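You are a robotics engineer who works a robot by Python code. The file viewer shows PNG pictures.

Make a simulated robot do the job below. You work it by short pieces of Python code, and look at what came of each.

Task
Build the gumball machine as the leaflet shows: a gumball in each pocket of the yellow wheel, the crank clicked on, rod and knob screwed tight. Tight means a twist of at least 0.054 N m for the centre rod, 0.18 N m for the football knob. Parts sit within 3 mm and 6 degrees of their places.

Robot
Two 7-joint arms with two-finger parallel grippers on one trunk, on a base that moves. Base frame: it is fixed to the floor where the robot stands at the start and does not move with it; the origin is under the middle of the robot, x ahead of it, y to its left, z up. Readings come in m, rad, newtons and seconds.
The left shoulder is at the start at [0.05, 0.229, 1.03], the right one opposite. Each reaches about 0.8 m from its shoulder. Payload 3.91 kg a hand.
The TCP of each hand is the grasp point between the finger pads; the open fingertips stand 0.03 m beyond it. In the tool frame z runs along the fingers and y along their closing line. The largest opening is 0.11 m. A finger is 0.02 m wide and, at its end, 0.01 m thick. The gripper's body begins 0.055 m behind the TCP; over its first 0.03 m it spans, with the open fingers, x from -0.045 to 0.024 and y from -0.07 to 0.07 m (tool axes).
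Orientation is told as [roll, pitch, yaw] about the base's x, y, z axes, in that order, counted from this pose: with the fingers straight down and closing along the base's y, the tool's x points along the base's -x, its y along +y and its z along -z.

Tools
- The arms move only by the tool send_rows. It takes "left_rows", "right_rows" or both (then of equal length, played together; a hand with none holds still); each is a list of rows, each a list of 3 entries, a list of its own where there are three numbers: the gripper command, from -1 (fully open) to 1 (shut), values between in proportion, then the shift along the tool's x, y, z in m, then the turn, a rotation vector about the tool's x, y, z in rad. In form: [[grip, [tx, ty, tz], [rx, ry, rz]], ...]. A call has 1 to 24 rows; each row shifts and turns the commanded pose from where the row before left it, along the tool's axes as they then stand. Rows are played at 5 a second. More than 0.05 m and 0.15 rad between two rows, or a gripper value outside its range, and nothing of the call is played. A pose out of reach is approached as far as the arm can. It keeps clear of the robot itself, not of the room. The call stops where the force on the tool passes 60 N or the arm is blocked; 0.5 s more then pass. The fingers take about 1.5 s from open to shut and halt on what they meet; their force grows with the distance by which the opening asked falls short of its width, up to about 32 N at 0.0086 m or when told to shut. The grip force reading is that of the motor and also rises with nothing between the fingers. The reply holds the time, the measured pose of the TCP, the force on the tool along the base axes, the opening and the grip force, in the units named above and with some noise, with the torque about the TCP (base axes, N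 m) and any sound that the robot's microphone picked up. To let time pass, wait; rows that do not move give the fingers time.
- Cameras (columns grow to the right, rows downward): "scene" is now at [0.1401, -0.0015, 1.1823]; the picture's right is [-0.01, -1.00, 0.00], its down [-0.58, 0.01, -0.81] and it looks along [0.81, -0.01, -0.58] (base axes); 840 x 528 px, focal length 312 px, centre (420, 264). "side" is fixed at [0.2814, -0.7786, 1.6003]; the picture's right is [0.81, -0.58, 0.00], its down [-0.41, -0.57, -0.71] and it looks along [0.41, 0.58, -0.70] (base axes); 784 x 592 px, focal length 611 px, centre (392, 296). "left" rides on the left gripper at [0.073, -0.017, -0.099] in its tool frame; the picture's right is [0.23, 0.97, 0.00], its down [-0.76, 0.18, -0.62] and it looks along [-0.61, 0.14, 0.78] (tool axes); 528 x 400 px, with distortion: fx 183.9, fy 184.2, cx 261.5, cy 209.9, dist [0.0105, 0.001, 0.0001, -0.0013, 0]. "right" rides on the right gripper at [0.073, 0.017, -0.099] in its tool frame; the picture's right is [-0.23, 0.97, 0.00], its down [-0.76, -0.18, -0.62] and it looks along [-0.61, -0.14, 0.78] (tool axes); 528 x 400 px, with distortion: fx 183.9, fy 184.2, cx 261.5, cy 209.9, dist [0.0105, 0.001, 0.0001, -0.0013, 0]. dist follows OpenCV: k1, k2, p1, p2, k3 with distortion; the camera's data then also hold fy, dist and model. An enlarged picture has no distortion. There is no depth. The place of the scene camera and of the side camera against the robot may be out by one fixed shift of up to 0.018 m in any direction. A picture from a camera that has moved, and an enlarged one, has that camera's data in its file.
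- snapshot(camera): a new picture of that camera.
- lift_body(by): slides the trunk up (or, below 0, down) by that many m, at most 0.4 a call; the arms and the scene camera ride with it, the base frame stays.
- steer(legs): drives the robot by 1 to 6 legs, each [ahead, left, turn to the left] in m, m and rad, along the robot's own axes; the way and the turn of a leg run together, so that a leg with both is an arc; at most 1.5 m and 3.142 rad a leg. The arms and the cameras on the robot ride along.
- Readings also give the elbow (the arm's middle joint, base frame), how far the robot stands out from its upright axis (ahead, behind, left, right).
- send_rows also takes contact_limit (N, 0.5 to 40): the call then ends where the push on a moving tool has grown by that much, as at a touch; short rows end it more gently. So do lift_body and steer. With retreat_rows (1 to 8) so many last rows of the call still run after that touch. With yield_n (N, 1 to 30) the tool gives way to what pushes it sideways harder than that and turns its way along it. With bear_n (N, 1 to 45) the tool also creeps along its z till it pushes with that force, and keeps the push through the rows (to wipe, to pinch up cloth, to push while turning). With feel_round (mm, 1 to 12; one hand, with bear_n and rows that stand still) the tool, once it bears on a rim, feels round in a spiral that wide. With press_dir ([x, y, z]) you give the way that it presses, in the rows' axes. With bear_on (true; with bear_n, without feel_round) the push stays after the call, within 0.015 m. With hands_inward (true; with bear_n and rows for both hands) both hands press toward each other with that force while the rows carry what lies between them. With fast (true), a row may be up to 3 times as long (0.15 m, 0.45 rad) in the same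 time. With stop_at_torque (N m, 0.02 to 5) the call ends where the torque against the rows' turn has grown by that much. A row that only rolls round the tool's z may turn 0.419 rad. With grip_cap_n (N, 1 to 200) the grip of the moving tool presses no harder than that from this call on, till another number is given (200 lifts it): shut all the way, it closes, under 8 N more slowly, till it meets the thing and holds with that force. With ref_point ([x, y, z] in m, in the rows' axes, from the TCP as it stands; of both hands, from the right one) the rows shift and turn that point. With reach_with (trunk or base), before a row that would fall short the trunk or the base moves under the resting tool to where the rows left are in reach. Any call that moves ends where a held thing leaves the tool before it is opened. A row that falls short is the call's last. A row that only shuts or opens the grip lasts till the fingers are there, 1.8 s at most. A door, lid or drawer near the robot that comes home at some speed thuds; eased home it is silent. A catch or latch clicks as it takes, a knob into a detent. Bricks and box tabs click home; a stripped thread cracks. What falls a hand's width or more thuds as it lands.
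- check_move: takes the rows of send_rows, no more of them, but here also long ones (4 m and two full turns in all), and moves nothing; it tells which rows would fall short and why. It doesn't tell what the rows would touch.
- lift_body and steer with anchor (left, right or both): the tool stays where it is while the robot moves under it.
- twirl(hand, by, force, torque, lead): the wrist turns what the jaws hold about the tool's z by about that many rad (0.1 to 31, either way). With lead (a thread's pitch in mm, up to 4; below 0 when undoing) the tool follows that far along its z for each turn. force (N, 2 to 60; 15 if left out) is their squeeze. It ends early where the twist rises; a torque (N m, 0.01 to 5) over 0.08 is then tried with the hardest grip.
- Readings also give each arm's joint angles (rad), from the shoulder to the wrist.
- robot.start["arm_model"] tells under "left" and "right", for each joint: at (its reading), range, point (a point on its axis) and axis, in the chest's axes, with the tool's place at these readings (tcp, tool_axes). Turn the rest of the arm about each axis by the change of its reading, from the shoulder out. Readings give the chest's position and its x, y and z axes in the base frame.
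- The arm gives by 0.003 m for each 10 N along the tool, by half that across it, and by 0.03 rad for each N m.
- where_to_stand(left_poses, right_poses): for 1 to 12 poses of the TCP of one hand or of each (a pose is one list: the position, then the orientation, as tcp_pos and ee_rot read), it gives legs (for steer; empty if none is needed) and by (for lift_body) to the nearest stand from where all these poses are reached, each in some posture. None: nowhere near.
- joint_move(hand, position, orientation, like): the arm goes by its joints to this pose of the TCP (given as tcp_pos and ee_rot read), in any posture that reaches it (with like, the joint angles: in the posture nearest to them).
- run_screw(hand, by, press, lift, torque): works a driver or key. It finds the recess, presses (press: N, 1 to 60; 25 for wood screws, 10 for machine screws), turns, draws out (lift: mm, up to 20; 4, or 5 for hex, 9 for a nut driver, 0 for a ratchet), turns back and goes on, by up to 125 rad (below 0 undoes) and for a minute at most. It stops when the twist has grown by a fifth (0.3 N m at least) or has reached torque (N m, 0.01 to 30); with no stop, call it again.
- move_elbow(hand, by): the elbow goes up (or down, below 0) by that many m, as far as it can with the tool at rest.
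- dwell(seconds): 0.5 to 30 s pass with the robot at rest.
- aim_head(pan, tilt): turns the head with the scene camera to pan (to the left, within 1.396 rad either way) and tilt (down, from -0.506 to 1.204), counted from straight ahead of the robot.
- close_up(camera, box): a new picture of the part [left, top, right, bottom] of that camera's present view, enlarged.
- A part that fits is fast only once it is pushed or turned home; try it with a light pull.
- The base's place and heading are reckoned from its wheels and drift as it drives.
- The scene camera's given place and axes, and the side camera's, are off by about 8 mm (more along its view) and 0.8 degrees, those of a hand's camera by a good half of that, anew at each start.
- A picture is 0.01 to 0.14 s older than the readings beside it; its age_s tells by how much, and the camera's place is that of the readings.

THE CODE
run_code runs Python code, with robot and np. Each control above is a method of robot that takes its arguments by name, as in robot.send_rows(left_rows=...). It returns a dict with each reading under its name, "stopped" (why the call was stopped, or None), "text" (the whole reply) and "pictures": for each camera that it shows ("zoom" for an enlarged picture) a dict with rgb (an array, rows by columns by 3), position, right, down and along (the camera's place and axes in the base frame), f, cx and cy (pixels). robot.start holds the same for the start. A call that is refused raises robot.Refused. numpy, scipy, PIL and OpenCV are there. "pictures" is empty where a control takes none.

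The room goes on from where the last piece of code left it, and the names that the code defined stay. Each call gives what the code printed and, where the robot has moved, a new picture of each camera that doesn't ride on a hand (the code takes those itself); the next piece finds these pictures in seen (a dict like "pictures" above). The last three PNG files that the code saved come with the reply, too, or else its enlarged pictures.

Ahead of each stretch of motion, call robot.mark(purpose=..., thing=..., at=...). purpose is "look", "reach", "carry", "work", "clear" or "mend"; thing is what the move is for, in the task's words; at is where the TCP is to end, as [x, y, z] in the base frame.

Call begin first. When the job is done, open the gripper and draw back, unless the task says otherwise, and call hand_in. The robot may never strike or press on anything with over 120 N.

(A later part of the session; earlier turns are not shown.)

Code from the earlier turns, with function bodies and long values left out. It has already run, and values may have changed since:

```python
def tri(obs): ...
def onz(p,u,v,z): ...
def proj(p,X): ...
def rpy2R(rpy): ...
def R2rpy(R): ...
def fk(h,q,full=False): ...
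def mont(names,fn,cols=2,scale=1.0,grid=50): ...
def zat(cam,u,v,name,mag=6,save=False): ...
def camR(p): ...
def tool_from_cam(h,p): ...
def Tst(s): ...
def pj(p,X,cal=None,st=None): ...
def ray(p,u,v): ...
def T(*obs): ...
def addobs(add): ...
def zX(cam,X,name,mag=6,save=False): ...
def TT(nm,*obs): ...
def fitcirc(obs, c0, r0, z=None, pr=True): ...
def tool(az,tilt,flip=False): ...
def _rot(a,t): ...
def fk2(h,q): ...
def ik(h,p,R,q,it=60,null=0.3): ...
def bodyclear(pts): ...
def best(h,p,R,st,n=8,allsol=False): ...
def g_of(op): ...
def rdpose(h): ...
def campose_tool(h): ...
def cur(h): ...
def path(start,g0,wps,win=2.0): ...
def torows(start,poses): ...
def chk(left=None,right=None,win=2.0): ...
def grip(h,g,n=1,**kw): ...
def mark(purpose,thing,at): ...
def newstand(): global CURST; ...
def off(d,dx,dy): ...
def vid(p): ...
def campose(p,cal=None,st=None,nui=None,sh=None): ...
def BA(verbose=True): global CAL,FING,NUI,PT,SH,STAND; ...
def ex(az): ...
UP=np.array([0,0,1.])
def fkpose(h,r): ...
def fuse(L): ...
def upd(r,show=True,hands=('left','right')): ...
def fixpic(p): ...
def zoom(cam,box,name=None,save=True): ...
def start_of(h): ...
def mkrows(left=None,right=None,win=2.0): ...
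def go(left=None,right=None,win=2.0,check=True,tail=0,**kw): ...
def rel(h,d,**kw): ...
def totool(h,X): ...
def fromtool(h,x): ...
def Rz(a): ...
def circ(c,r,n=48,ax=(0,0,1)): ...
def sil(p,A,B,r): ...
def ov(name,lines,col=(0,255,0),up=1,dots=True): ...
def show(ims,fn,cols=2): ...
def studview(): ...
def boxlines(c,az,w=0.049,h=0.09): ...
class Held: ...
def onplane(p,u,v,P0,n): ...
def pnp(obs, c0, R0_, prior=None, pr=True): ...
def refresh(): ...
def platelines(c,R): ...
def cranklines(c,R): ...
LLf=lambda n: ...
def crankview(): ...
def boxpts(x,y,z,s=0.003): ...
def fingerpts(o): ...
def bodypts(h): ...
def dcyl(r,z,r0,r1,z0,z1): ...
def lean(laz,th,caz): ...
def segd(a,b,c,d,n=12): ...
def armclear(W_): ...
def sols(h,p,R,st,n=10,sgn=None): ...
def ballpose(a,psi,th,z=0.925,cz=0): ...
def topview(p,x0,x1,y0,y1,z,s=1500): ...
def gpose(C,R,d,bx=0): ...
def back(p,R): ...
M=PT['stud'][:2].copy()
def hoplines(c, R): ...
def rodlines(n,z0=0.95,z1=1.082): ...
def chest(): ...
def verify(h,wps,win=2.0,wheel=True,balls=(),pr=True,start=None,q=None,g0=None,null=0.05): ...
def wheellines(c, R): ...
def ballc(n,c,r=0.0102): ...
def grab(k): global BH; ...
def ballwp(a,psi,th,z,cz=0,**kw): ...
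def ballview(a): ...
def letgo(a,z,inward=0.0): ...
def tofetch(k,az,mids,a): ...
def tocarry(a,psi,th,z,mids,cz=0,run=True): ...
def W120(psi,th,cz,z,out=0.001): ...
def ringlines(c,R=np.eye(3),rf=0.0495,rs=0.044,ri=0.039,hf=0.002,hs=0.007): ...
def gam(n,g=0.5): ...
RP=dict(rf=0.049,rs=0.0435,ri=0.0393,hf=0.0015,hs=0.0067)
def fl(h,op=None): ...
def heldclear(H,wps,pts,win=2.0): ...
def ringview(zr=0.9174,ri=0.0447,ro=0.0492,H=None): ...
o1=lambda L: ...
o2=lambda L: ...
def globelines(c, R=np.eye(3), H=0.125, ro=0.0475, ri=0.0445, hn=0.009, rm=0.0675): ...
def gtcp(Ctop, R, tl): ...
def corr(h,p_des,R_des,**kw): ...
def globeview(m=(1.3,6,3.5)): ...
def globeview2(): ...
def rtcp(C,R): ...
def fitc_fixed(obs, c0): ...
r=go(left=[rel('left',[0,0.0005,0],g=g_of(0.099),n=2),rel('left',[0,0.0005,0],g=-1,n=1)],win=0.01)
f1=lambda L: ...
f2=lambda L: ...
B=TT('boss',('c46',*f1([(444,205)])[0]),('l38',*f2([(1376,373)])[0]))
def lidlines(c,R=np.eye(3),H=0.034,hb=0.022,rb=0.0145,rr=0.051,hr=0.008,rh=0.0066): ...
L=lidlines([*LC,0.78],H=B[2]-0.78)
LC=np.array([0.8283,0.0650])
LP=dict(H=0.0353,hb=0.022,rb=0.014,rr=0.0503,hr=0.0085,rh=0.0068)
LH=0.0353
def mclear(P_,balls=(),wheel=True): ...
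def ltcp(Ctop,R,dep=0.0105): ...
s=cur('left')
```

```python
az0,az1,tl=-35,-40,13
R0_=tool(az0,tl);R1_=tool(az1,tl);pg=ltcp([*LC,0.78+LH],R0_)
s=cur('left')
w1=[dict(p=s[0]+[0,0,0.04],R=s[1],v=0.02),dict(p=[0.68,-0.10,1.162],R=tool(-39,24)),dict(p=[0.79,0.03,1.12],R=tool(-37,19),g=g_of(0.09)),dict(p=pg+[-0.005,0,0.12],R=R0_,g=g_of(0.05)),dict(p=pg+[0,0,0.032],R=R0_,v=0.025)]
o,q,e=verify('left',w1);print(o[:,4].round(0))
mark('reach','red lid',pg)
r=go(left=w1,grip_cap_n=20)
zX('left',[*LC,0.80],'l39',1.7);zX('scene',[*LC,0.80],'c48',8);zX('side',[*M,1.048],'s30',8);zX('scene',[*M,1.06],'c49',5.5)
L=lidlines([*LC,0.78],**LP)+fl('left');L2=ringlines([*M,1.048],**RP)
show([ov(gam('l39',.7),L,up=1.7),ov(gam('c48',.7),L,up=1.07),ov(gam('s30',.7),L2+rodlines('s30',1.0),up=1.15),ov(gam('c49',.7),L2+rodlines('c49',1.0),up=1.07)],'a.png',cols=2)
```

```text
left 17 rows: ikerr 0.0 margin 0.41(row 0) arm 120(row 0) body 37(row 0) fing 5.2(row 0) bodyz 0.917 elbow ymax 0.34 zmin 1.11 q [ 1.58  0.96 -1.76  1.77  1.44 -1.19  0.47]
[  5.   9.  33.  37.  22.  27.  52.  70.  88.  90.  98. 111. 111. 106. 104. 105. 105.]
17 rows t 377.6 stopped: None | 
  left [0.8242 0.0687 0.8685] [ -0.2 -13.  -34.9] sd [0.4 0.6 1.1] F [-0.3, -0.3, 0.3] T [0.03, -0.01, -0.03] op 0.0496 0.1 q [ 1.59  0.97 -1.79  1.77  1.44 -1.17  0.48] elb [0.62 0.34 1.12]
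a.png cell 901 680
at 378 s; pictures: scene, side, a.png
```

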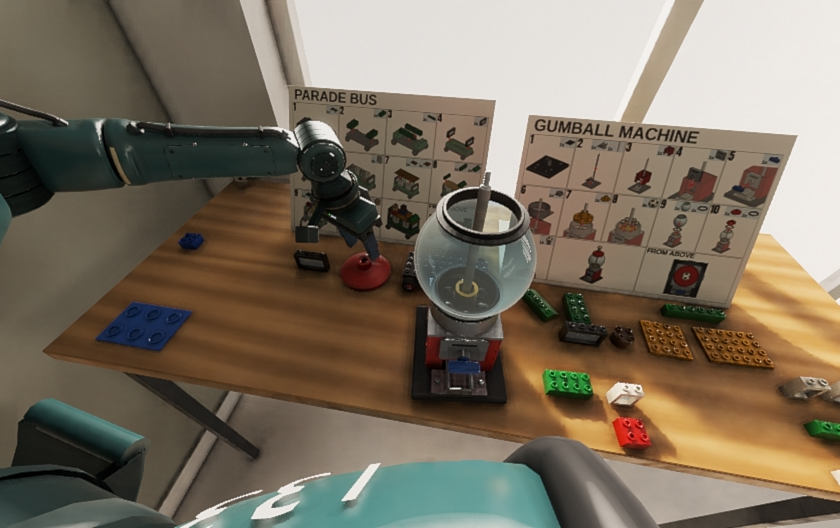

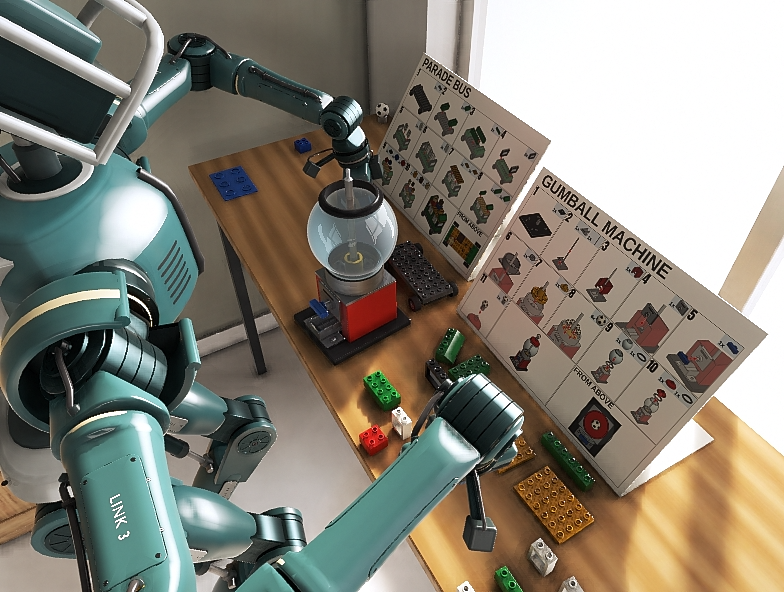

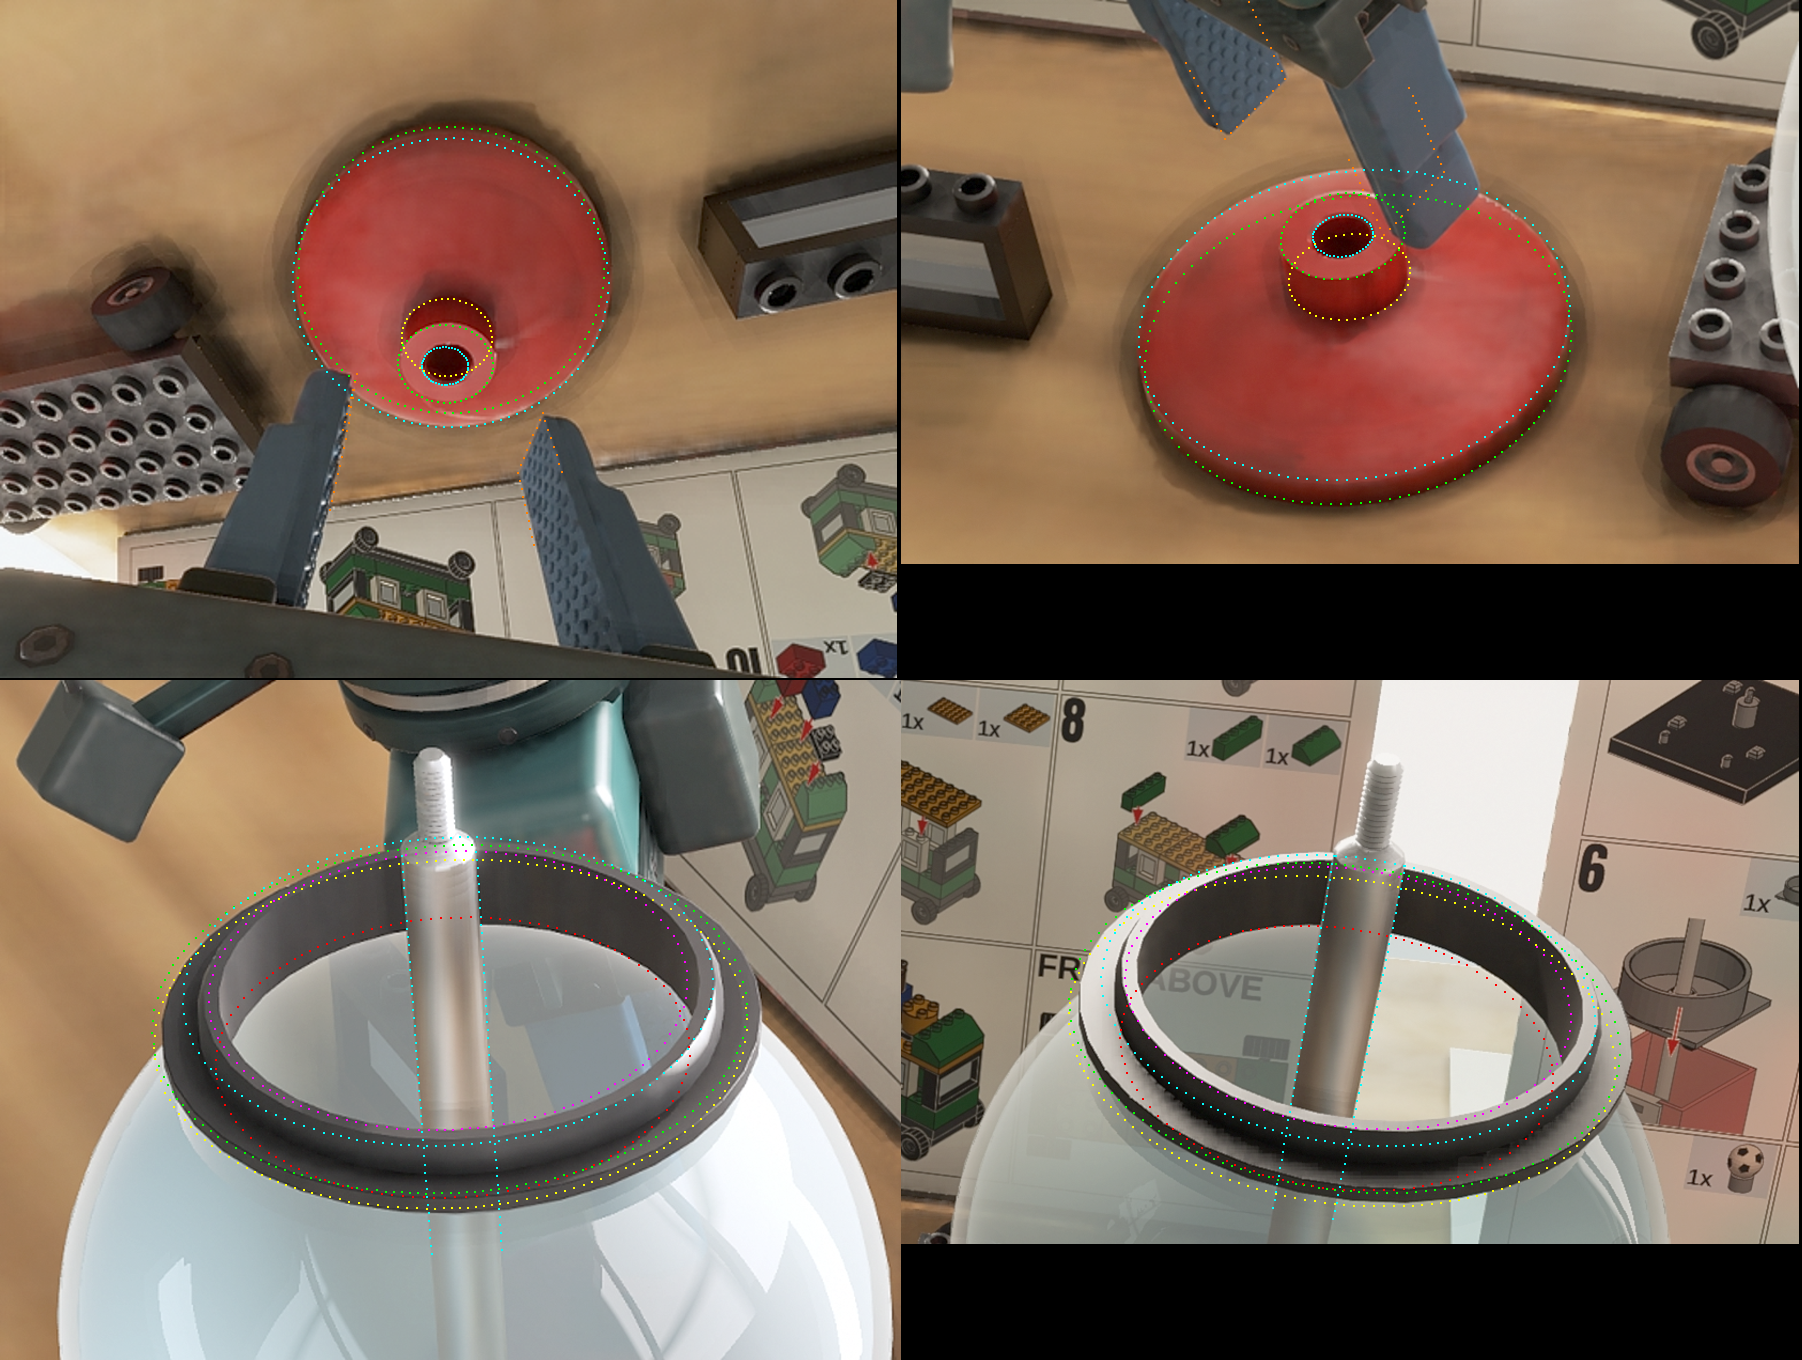

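```python
R2C=fitc_fixed([('s30',1.15,(0,680),1.048,0.049,[(162,1035),(760,1015)]),('s30',1.15,(0,680),1.0465,0.049,[(460,1213)]),('s30',1.15,(0,680),1.0413,0.0393,[(470,925)]),('c49',1.07,(901,680),1.048,0.049,[(1079,1005),(1631,1045)]),('c49',1.07,(901,680),1.0465,0.049,[(1390,1199)]),('c49',1.07,(901,680),1.0413,0.0393,[(1290,926)])],M);print((R2C-M)*1000)
r=go(left=[corr('left',pg+[0,0,0.015],R0_,v=0.012),corr('left',pg,R0_,v=0.006,g=g_of(0.04))],win=1,contact_limit=4)
Ct=np.array([*LC,0.78+LH]);p_,R_=cur('left');print((R_.T@(Ct-p_)*1000).round(1),'want',(R0_.T@(Ct-pg)*1000).round(1))
if not r['stopped']:
    r=grip('left',1,n=1,grip_cap_n=20)
    p_,R_=cur('left');ct=R_.T@(Ct-p_);print(ct*1000);ct[1]=0
    LHd=Held('left',p_+R_@ct-UP*LH,np.eye(3))
zX('left',[*LC,0.80],'l39',1.7);zX('scene',[*LC,0.80],'c48',8)
L=lidlines(*LHd.now(),**LP)+fl('left')
show([ov(gam('l39',.7),L,up=1.7),ov(gam('c48',.7),L,up=1.07)],'a.png',cols=2)
```

```text
[ 0.6738 -0.1155] [ 0.5  0.  -0.2 -0.8  0.5  0.3 -1.2 -0.5]
[ 0.845  -2.3532]
5 rows t 379.7 stopped: None | 
  left [0.8259 0.0661 0.8358] [  0.2 -12.7 -35.2] sd [0.2 0.3 0.4] F [0.1, -0.7, -1.3] T [0.0, -0.03, -0.01] op 0.04 0.1 q [ 1.53  0.94 -1.8   1.74  1.39 -1.12  0.49] elb [0.63 0.33 1.1 ]
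[ 2.   0.4 20.6] want [ 1.8 -0.  21.1]
t 380.4 stopped: None | left_mean force: [-0.09, -0.19, -0.09] | right_mean force: [-0.09, 0.0, 0.2]
  left [0.8259 0.0661 0.8358] [  0.2 -12.7 -35.2] sd [0.2 0.3 0.4] F [0.0, 0.4, -0.2] T [-0.02, -0.04, -0.01] op 0.0267 14.6 q [ 1.53  0.94 -1.8   1.74  1.39 -1.12  0.49] elb [0.63 0.33 1.1 ]
[ 2.0108  0.4101 20.5467]
a.png cell 898 678
at 380 s; pictures: scene, side, a.png
```

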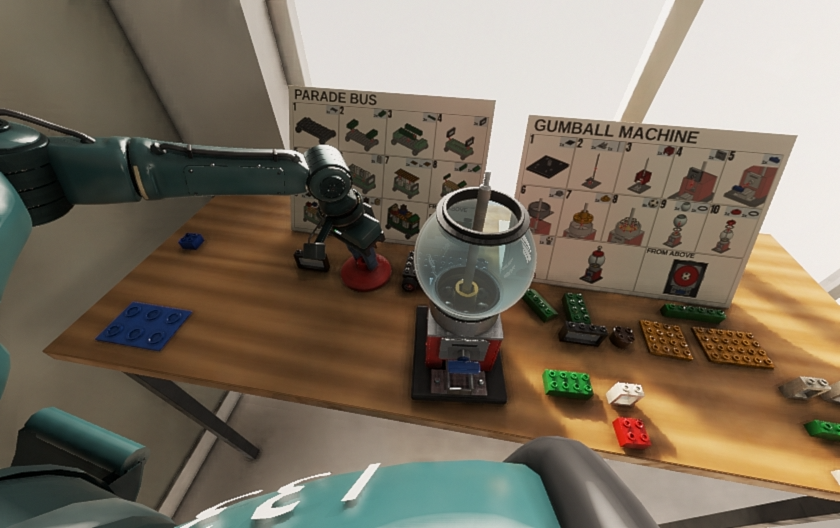

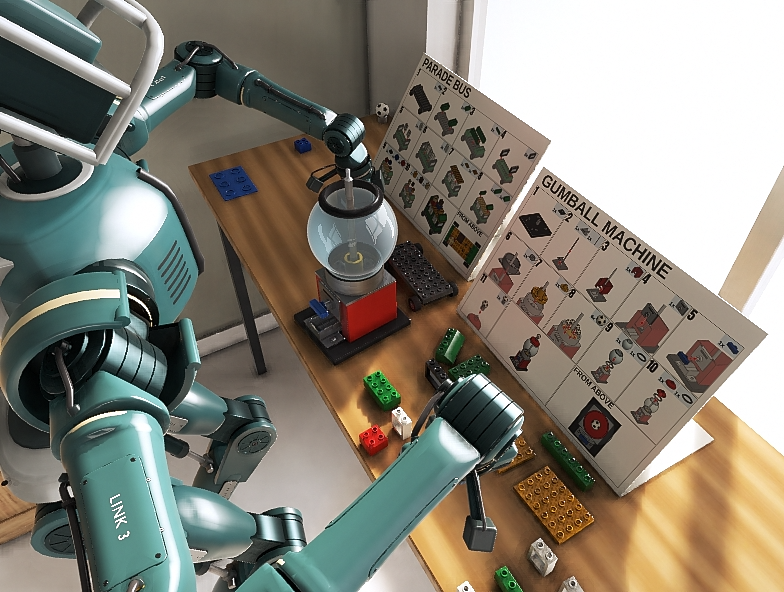

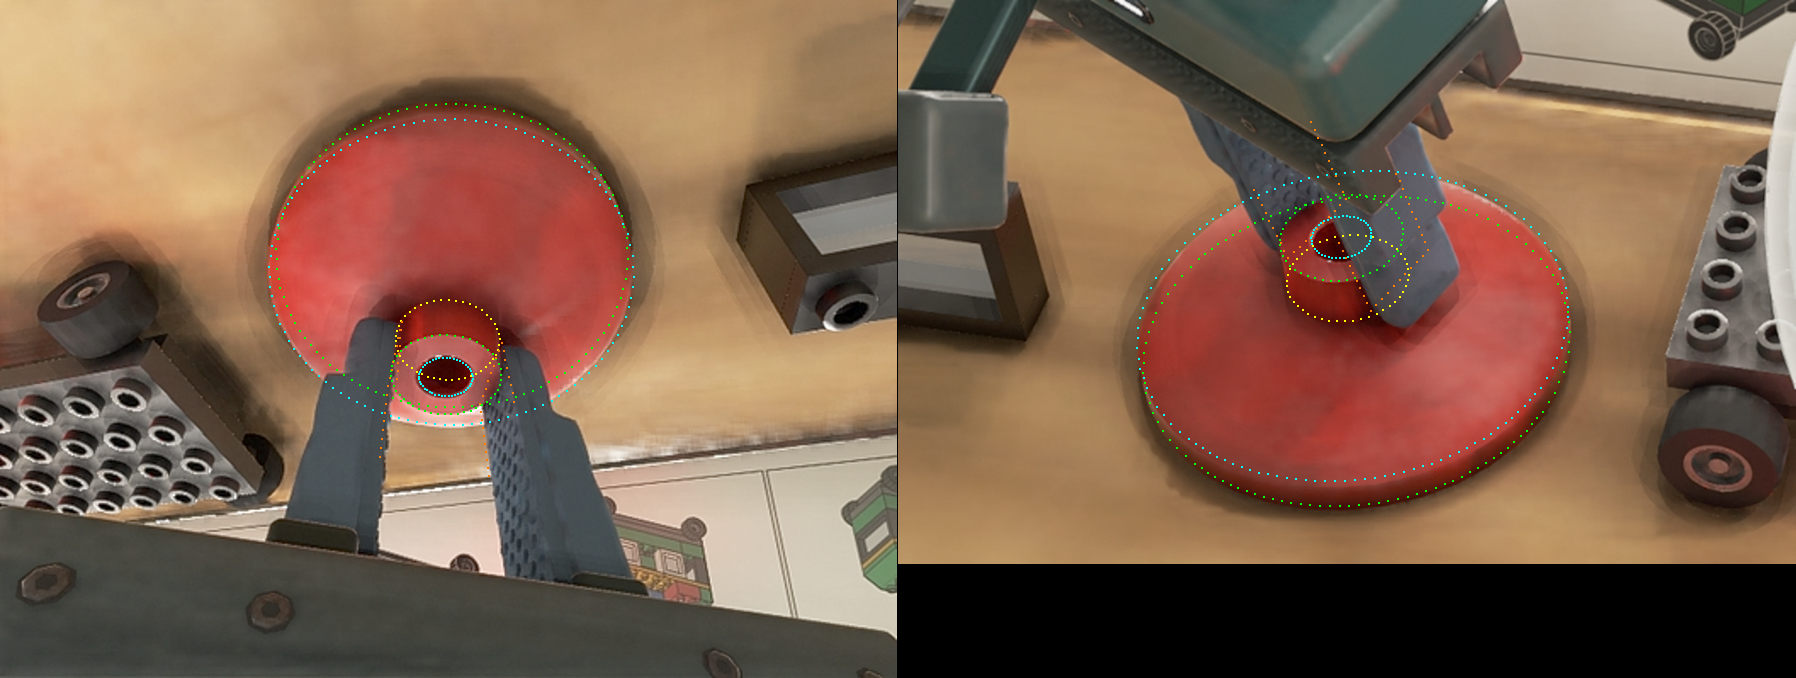

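```python
LPTS=np.vstack([circ([0,0,z],r) for z,r in[(0,.0503),(0,.0445),(.0085,.0503),(.012,.03)]])
c0=LHd.now()[0];RF=Rz(-5)
wps=[LHd.wp(c0+[0,0,0.03],np.eye(3),v=0.015),LHd.wp([0.815,0.05,1.04],np.eye(3)),LHd.wp([0.765,-0.005,1.118],Rz(-3)),LHd.wp([*(M+[0.008,0.01]),1.122],RF,v=0.035),LHd.wp([*M,1.115],RF,v=0.015),LHd.wp([*M,1.092],RF,v=0.012)]
o,q,_=verify('left',wps);print(o[:,1].round(2),o[:,3].round(0));hc=heldclear(LHd,wps,LPTS);print(hc.round(0))
assert hc.min()>14 and o[:,1].min()>0.1
mark('carry','red lid',LHd.wp([*M,1.0495],RF)['p'])
r=go(left=wps)
def lidview():
    c,Rr=LHd.now();print(c,'off',((c[:2]-M)*1000).round(1),'axis',(Rr[:,2]*57.3).round(1))
    zX('left',c+UP*0.02,'l40',1.8);zX('side',c,'s35',7);zX('scene',c,'c50',4.5)
    L=lidlines(c,Rr,**LP)+[(circ([*R2C,1.0495],0.049),(255,128,0))]
    show([ov(gam('l40',.7),L+[(np.array([[*M,1.0997]]),(255,255,255))],up=1.7),ov(gam('s35',.7),L+rodlines('s35',1.0),up=1.15),ov(gam('c50',.7),L+rodlines('c50',1.0),up=1.07)],'a.png',cols=2)
lidview()
```

```text
left 19 rows: ikerr 0.0 margin 0.24(row 11) arm 176(row 4) body 81(row 0) fing 18.4(row 18) bodyz 0.888 elbow ymax 0.34 zmin 1.10 q [ 2.12  0.46 -1.49  1.79  1.95 -1.64  0.93]
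[0.77 0.76 0.75 0.73 0.65 0.56 0.48 0.4  0.33 0.28 0.25 0.24 0.26 0.28 0.3  0.32 0.35 0.36 0.37] [ 81.  82.  86.  93.  92.  97. 110. 121. 133. 141. 140. 136. 129. 130. 129. 123. 113. 104. 102.]
[ 96.  96.  95.  92.  89.  96. 100.  98.  95.  82.  70.  65.  35.  21.  30.  35.  31.  28.  27.]
19 rows t 384.5 stopped: None | 
  left [ 0.6703 -0.1103  1.1475] [  0.2 -12.7 -40.1] sd [0.5 0.4 0.8] F [-0.1, -0.1, -0.8] T [-0.02, -0.01, -0.02] op 0.0262 19.1 q [ 2.15  0.47 -1.5   1.78  1.97 -1.63  0.92] elb [0.64 0.21 1.27]
[ 0.6723 -0.1119  1.0918] off [-0.6  1.2] axis [ 0.   0.  57.3]
a.png cell 901 680
at 385 s; pictures: scene, side, a.png
```

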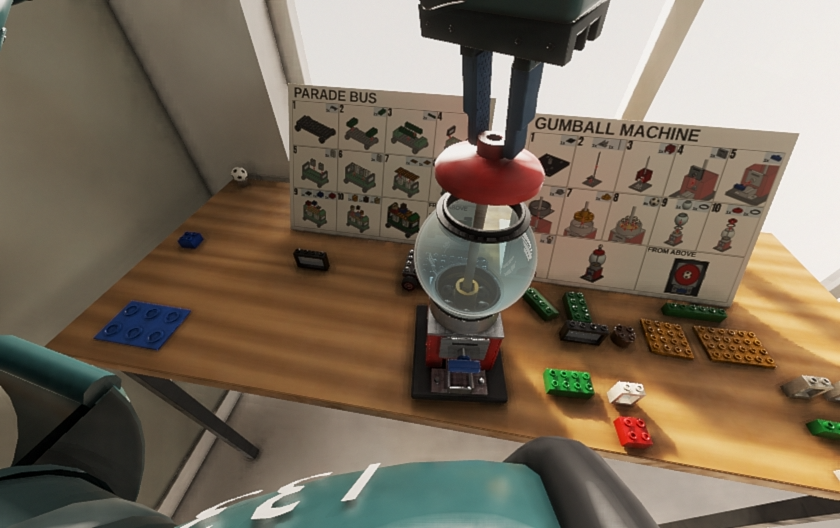

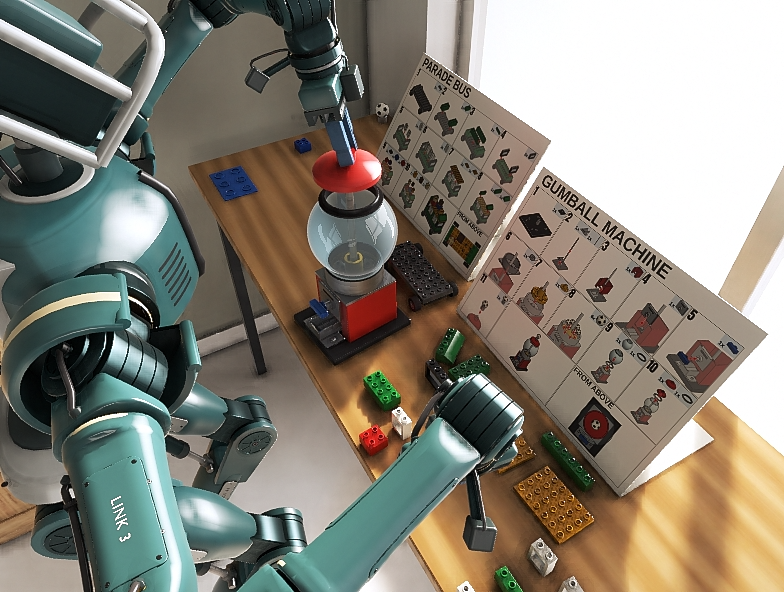

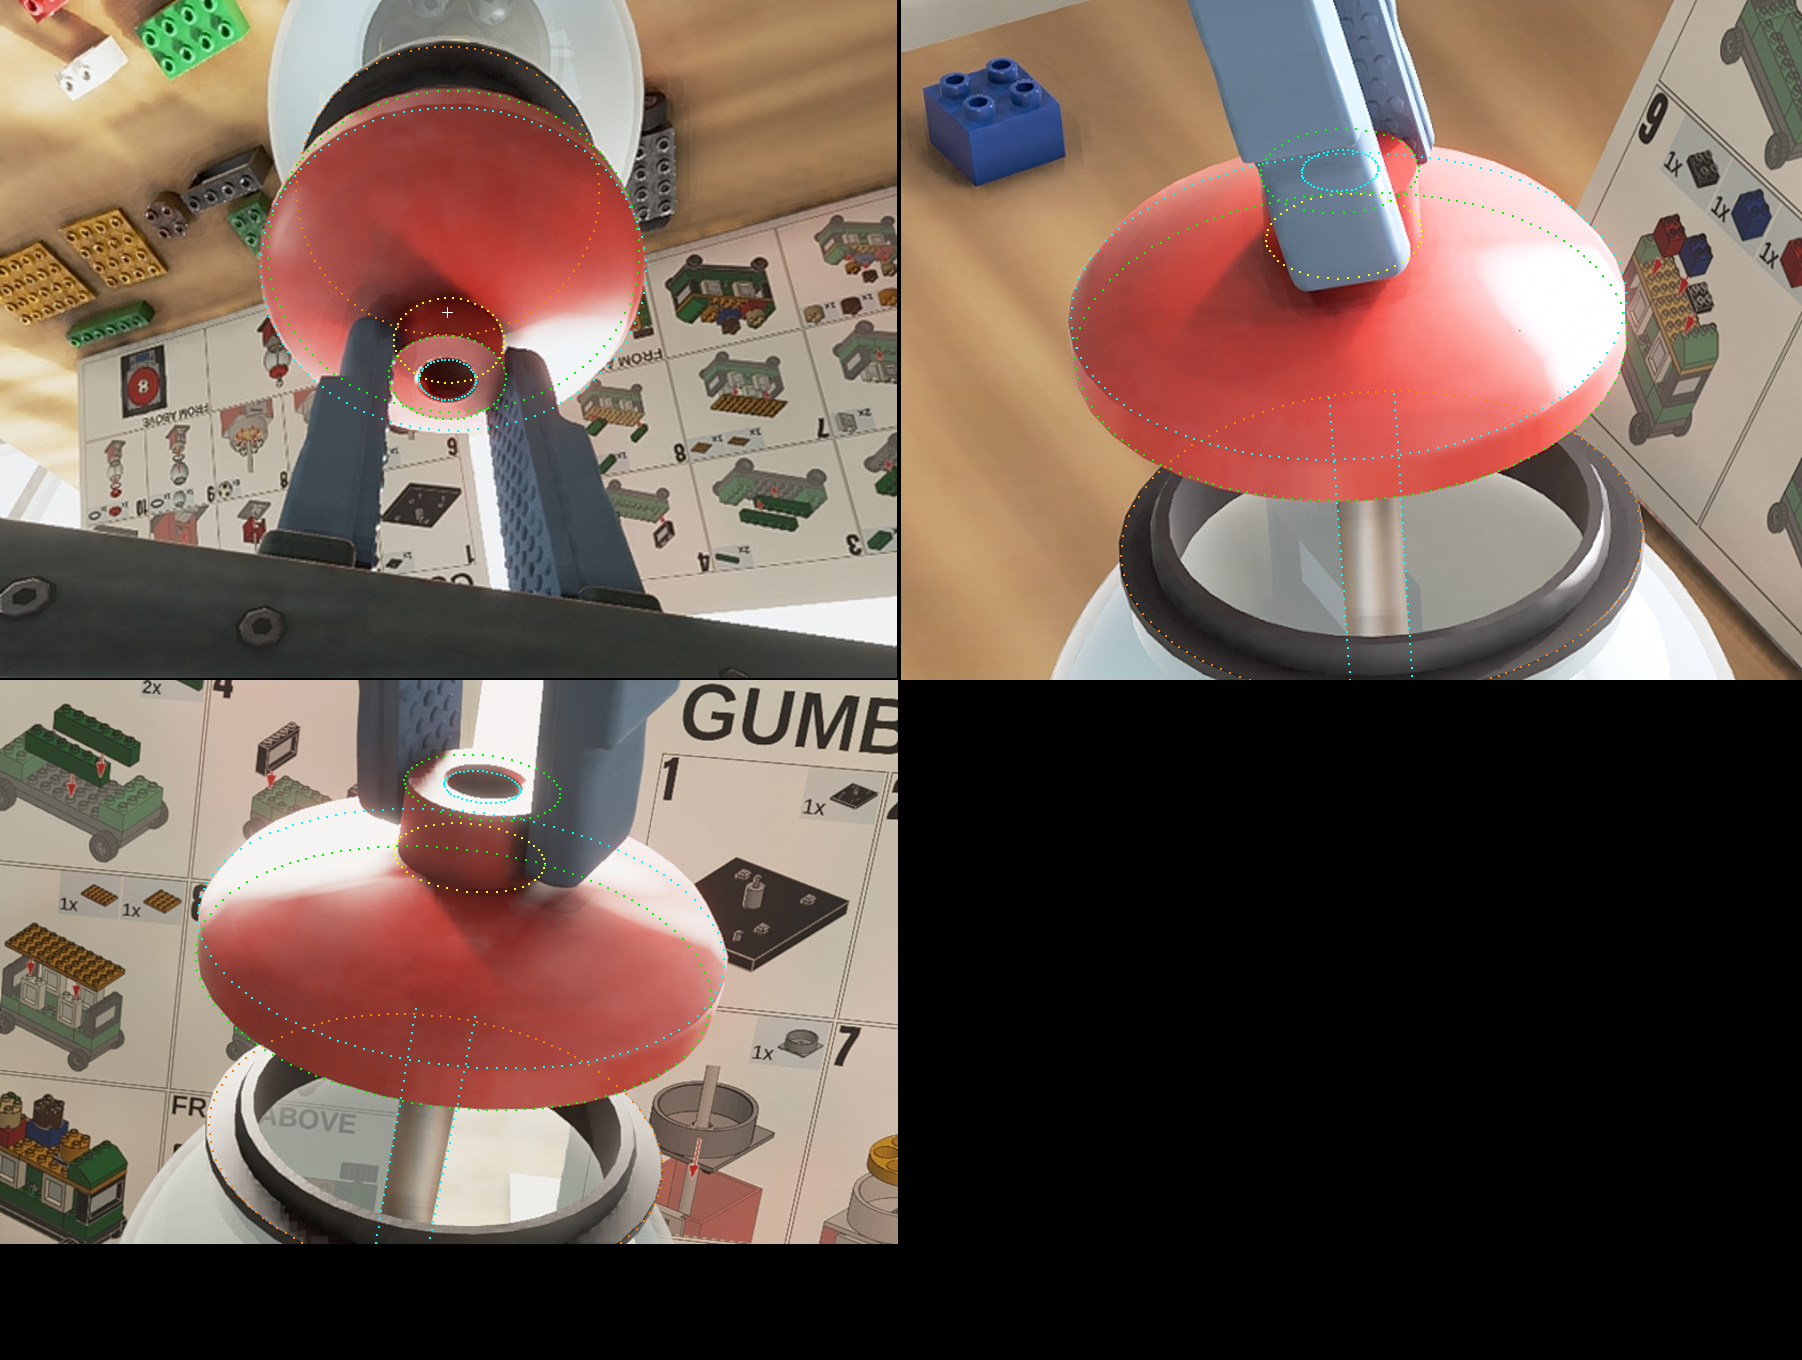

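```python
c=LHd.now()[0];dp=np.array([M[0]+0.0001,M[1]-0.0001,1.048])-c
r=go(left=[rel('left',dp*[1,1,0.25],v=0.004),rel('left',dp*[1,1,0.75],v=0.004),rel('left',dp,v=0.0025)],win=1,contact_limit=4)
lidview()
```

```text
14 rows t 388.2 stopped: stopped in row 14 (left hand): the force on the tool changed by as much as was asked; the commanded pose now lies on the row's line, as far along as the tool got | stopped in row 14 (left hand): the force on the tool changed by as much as was asked; the commanded pose now lies on the row's line, as far along as the tool got
  left [ 0.6708 -0.1124  1.1053] [  0.3 -12.6 -40.1] sd [0.3 0.1 0.7] F [-0.7, 1.0, -0.3] T [0.01, 0.04, -0.01] op 0.0262 18.2 q [ 2.08  0.48 -1.54  1.87  1.9  -1.56  0.96] elb [0.65 0.21 1.25]
[ 0.6728 -0.114   1.0495] off [-0.1 -0.8] axis [ 0.  -0.1 57.3]
a.png cell 901 680
at 388 s; pictures: scene, side, a.png
```

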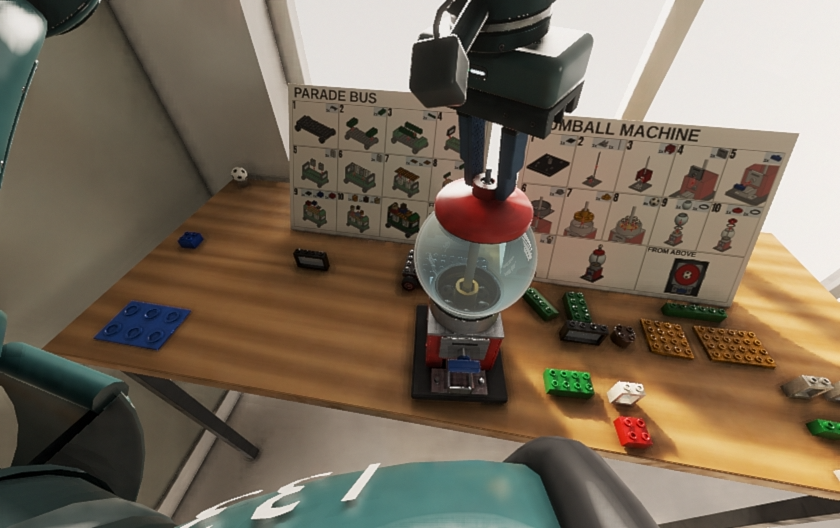

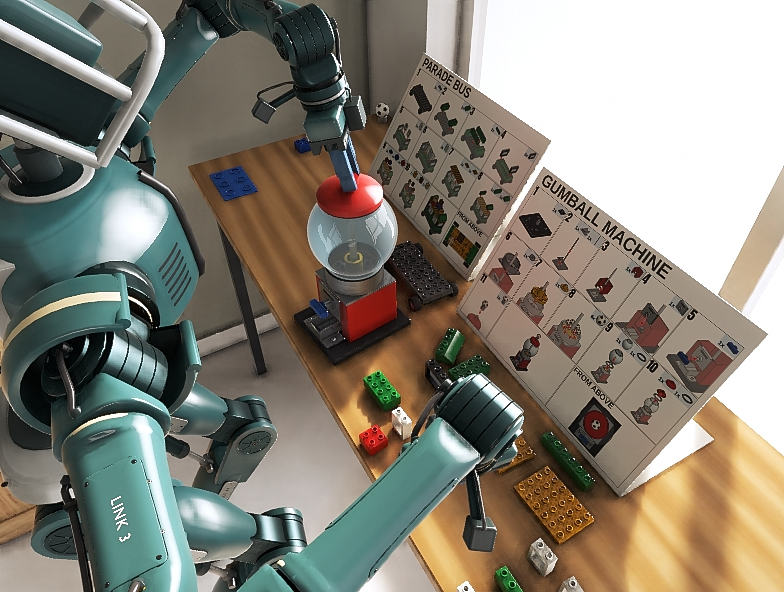

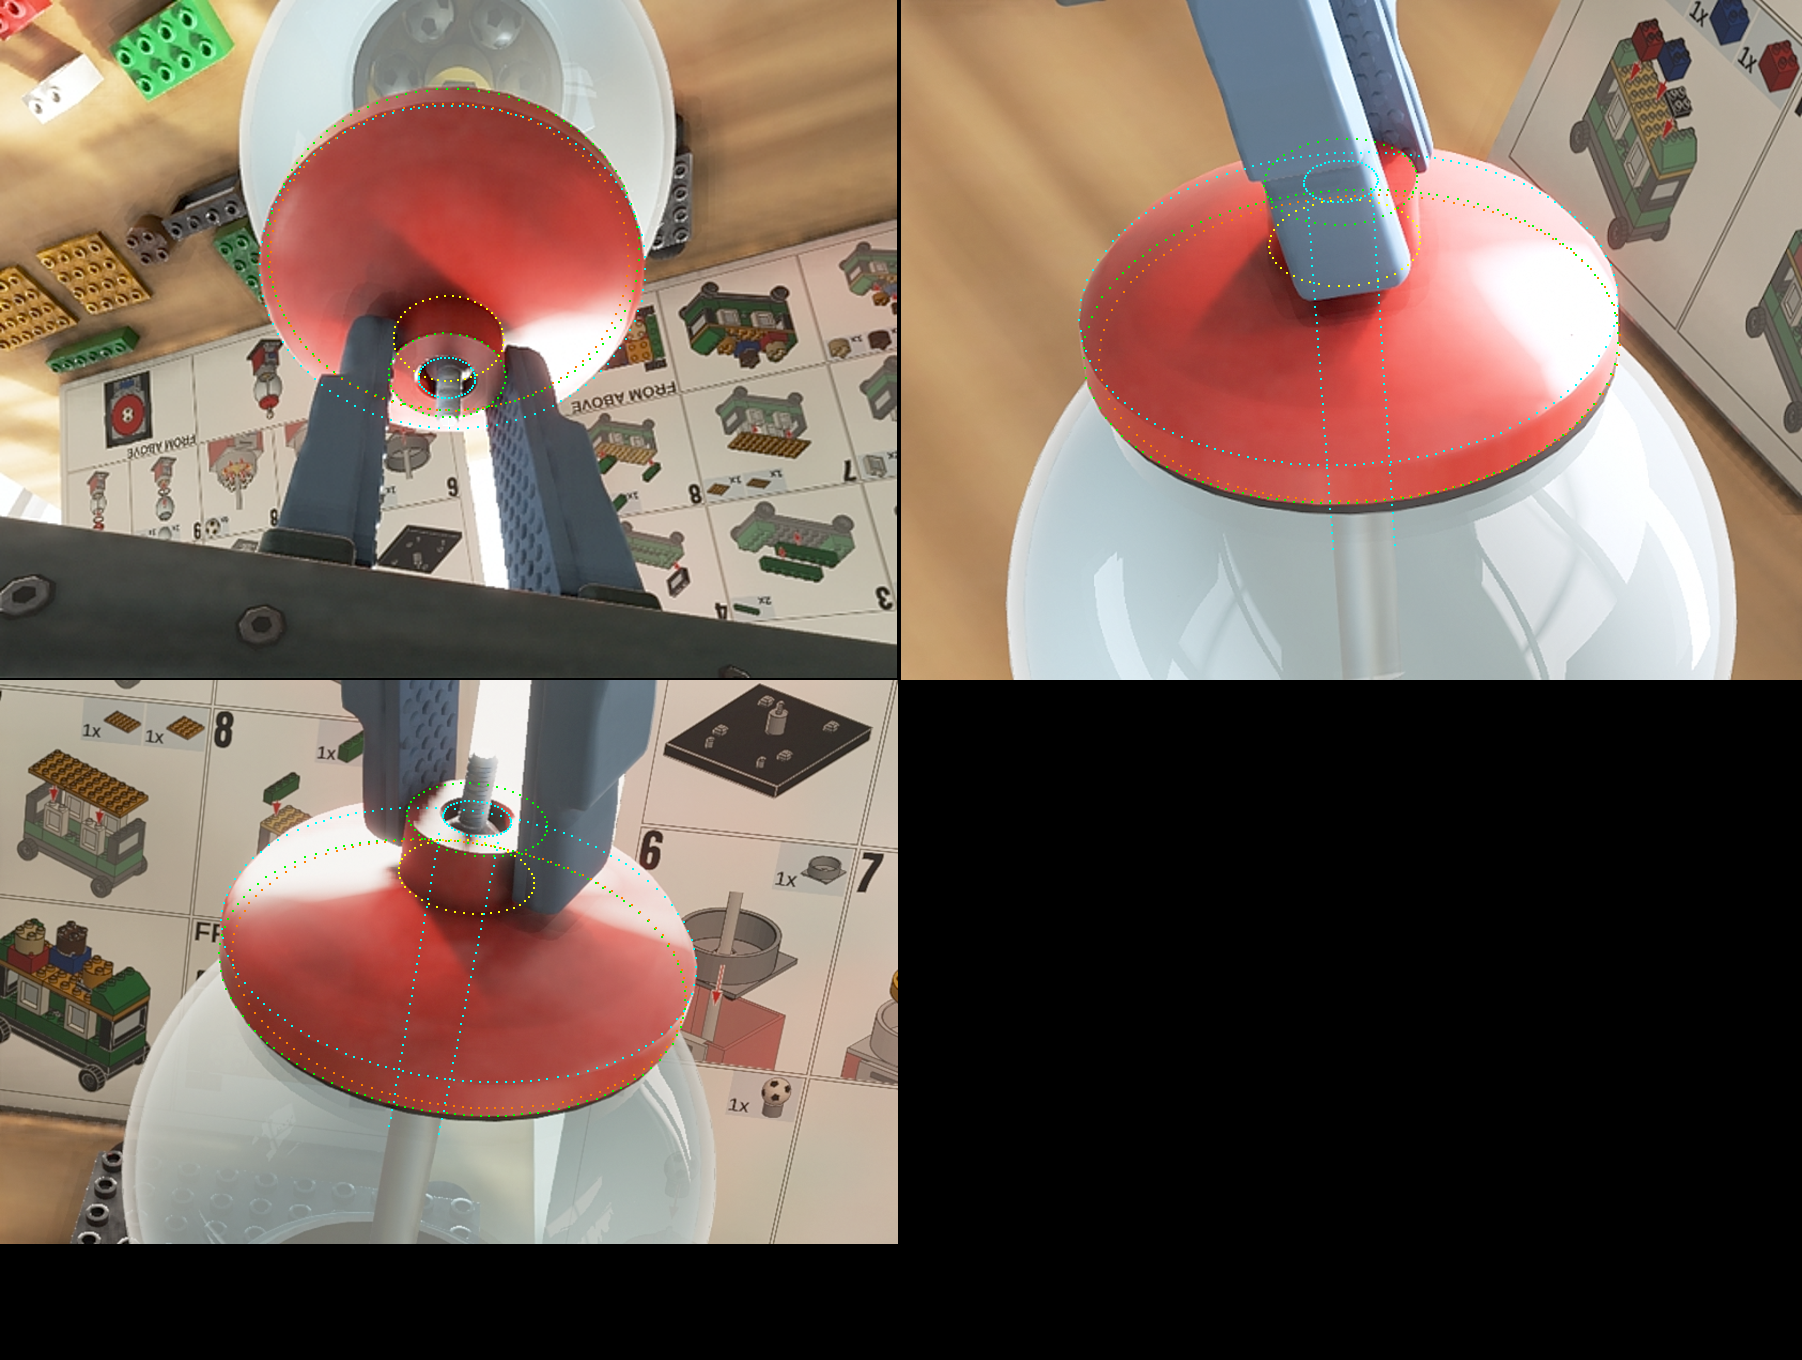

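```python
mark('work','red lid',cur('left')[0]+[-0.0004,0.0013,0])
r=go(left=[rel('left',[-0.0004,0.0014,0],n=3)],win=0.01,contact_limit=4)
c,Rr=LHd.now();print(c,(c[:2]-M)*1000)
zX('side',[*M,1.045],'s36',9);zX('scene',[*M,1.045],'c51',6.5);zX('scene',[*M,1.088],'c52',14);zX('left',[*M,1.088],'l41',6)
L=[(circ([*M,1.0495],0.0503),(0,255,0)),(circ([*M,1.0465],0.049),(0,255,255)),(circ([*M,1.0385],0.0474),(255,0,255))];L3=[(circ([*M,1.0848],0.0068),(0,255,255)),(circ([*M,1.0848],0.014),(0,255,0))]
show([ov('s36',L,up=1.15),ov('c51',L,up=1.07),ov('c52',L3,up=1.07),ov('l41',L3,up=1.7)],'a.png',cols=2)
```

```text
4 rows t 389.2 stopped: None | 
  left [ 0.6712 -0.1119  1.1052] [  0.2 -12.7 -40.1] sd [1.  0.4 0.7] F [-0.8, -0.4, -0.2] T [0.01, 0.02, 0.0] op 0.0262 18.6 q [ 2.08  0.48 -1.54  1.87  1.9  -1.56  0.96] elb [0.65 0.22 1.25]
[ 0.6732 -0.1135  1.0494] [ 0.2506 -0.3572]
a.png cell 901 680
at 389 s; pictures: scene, side, a.png
```

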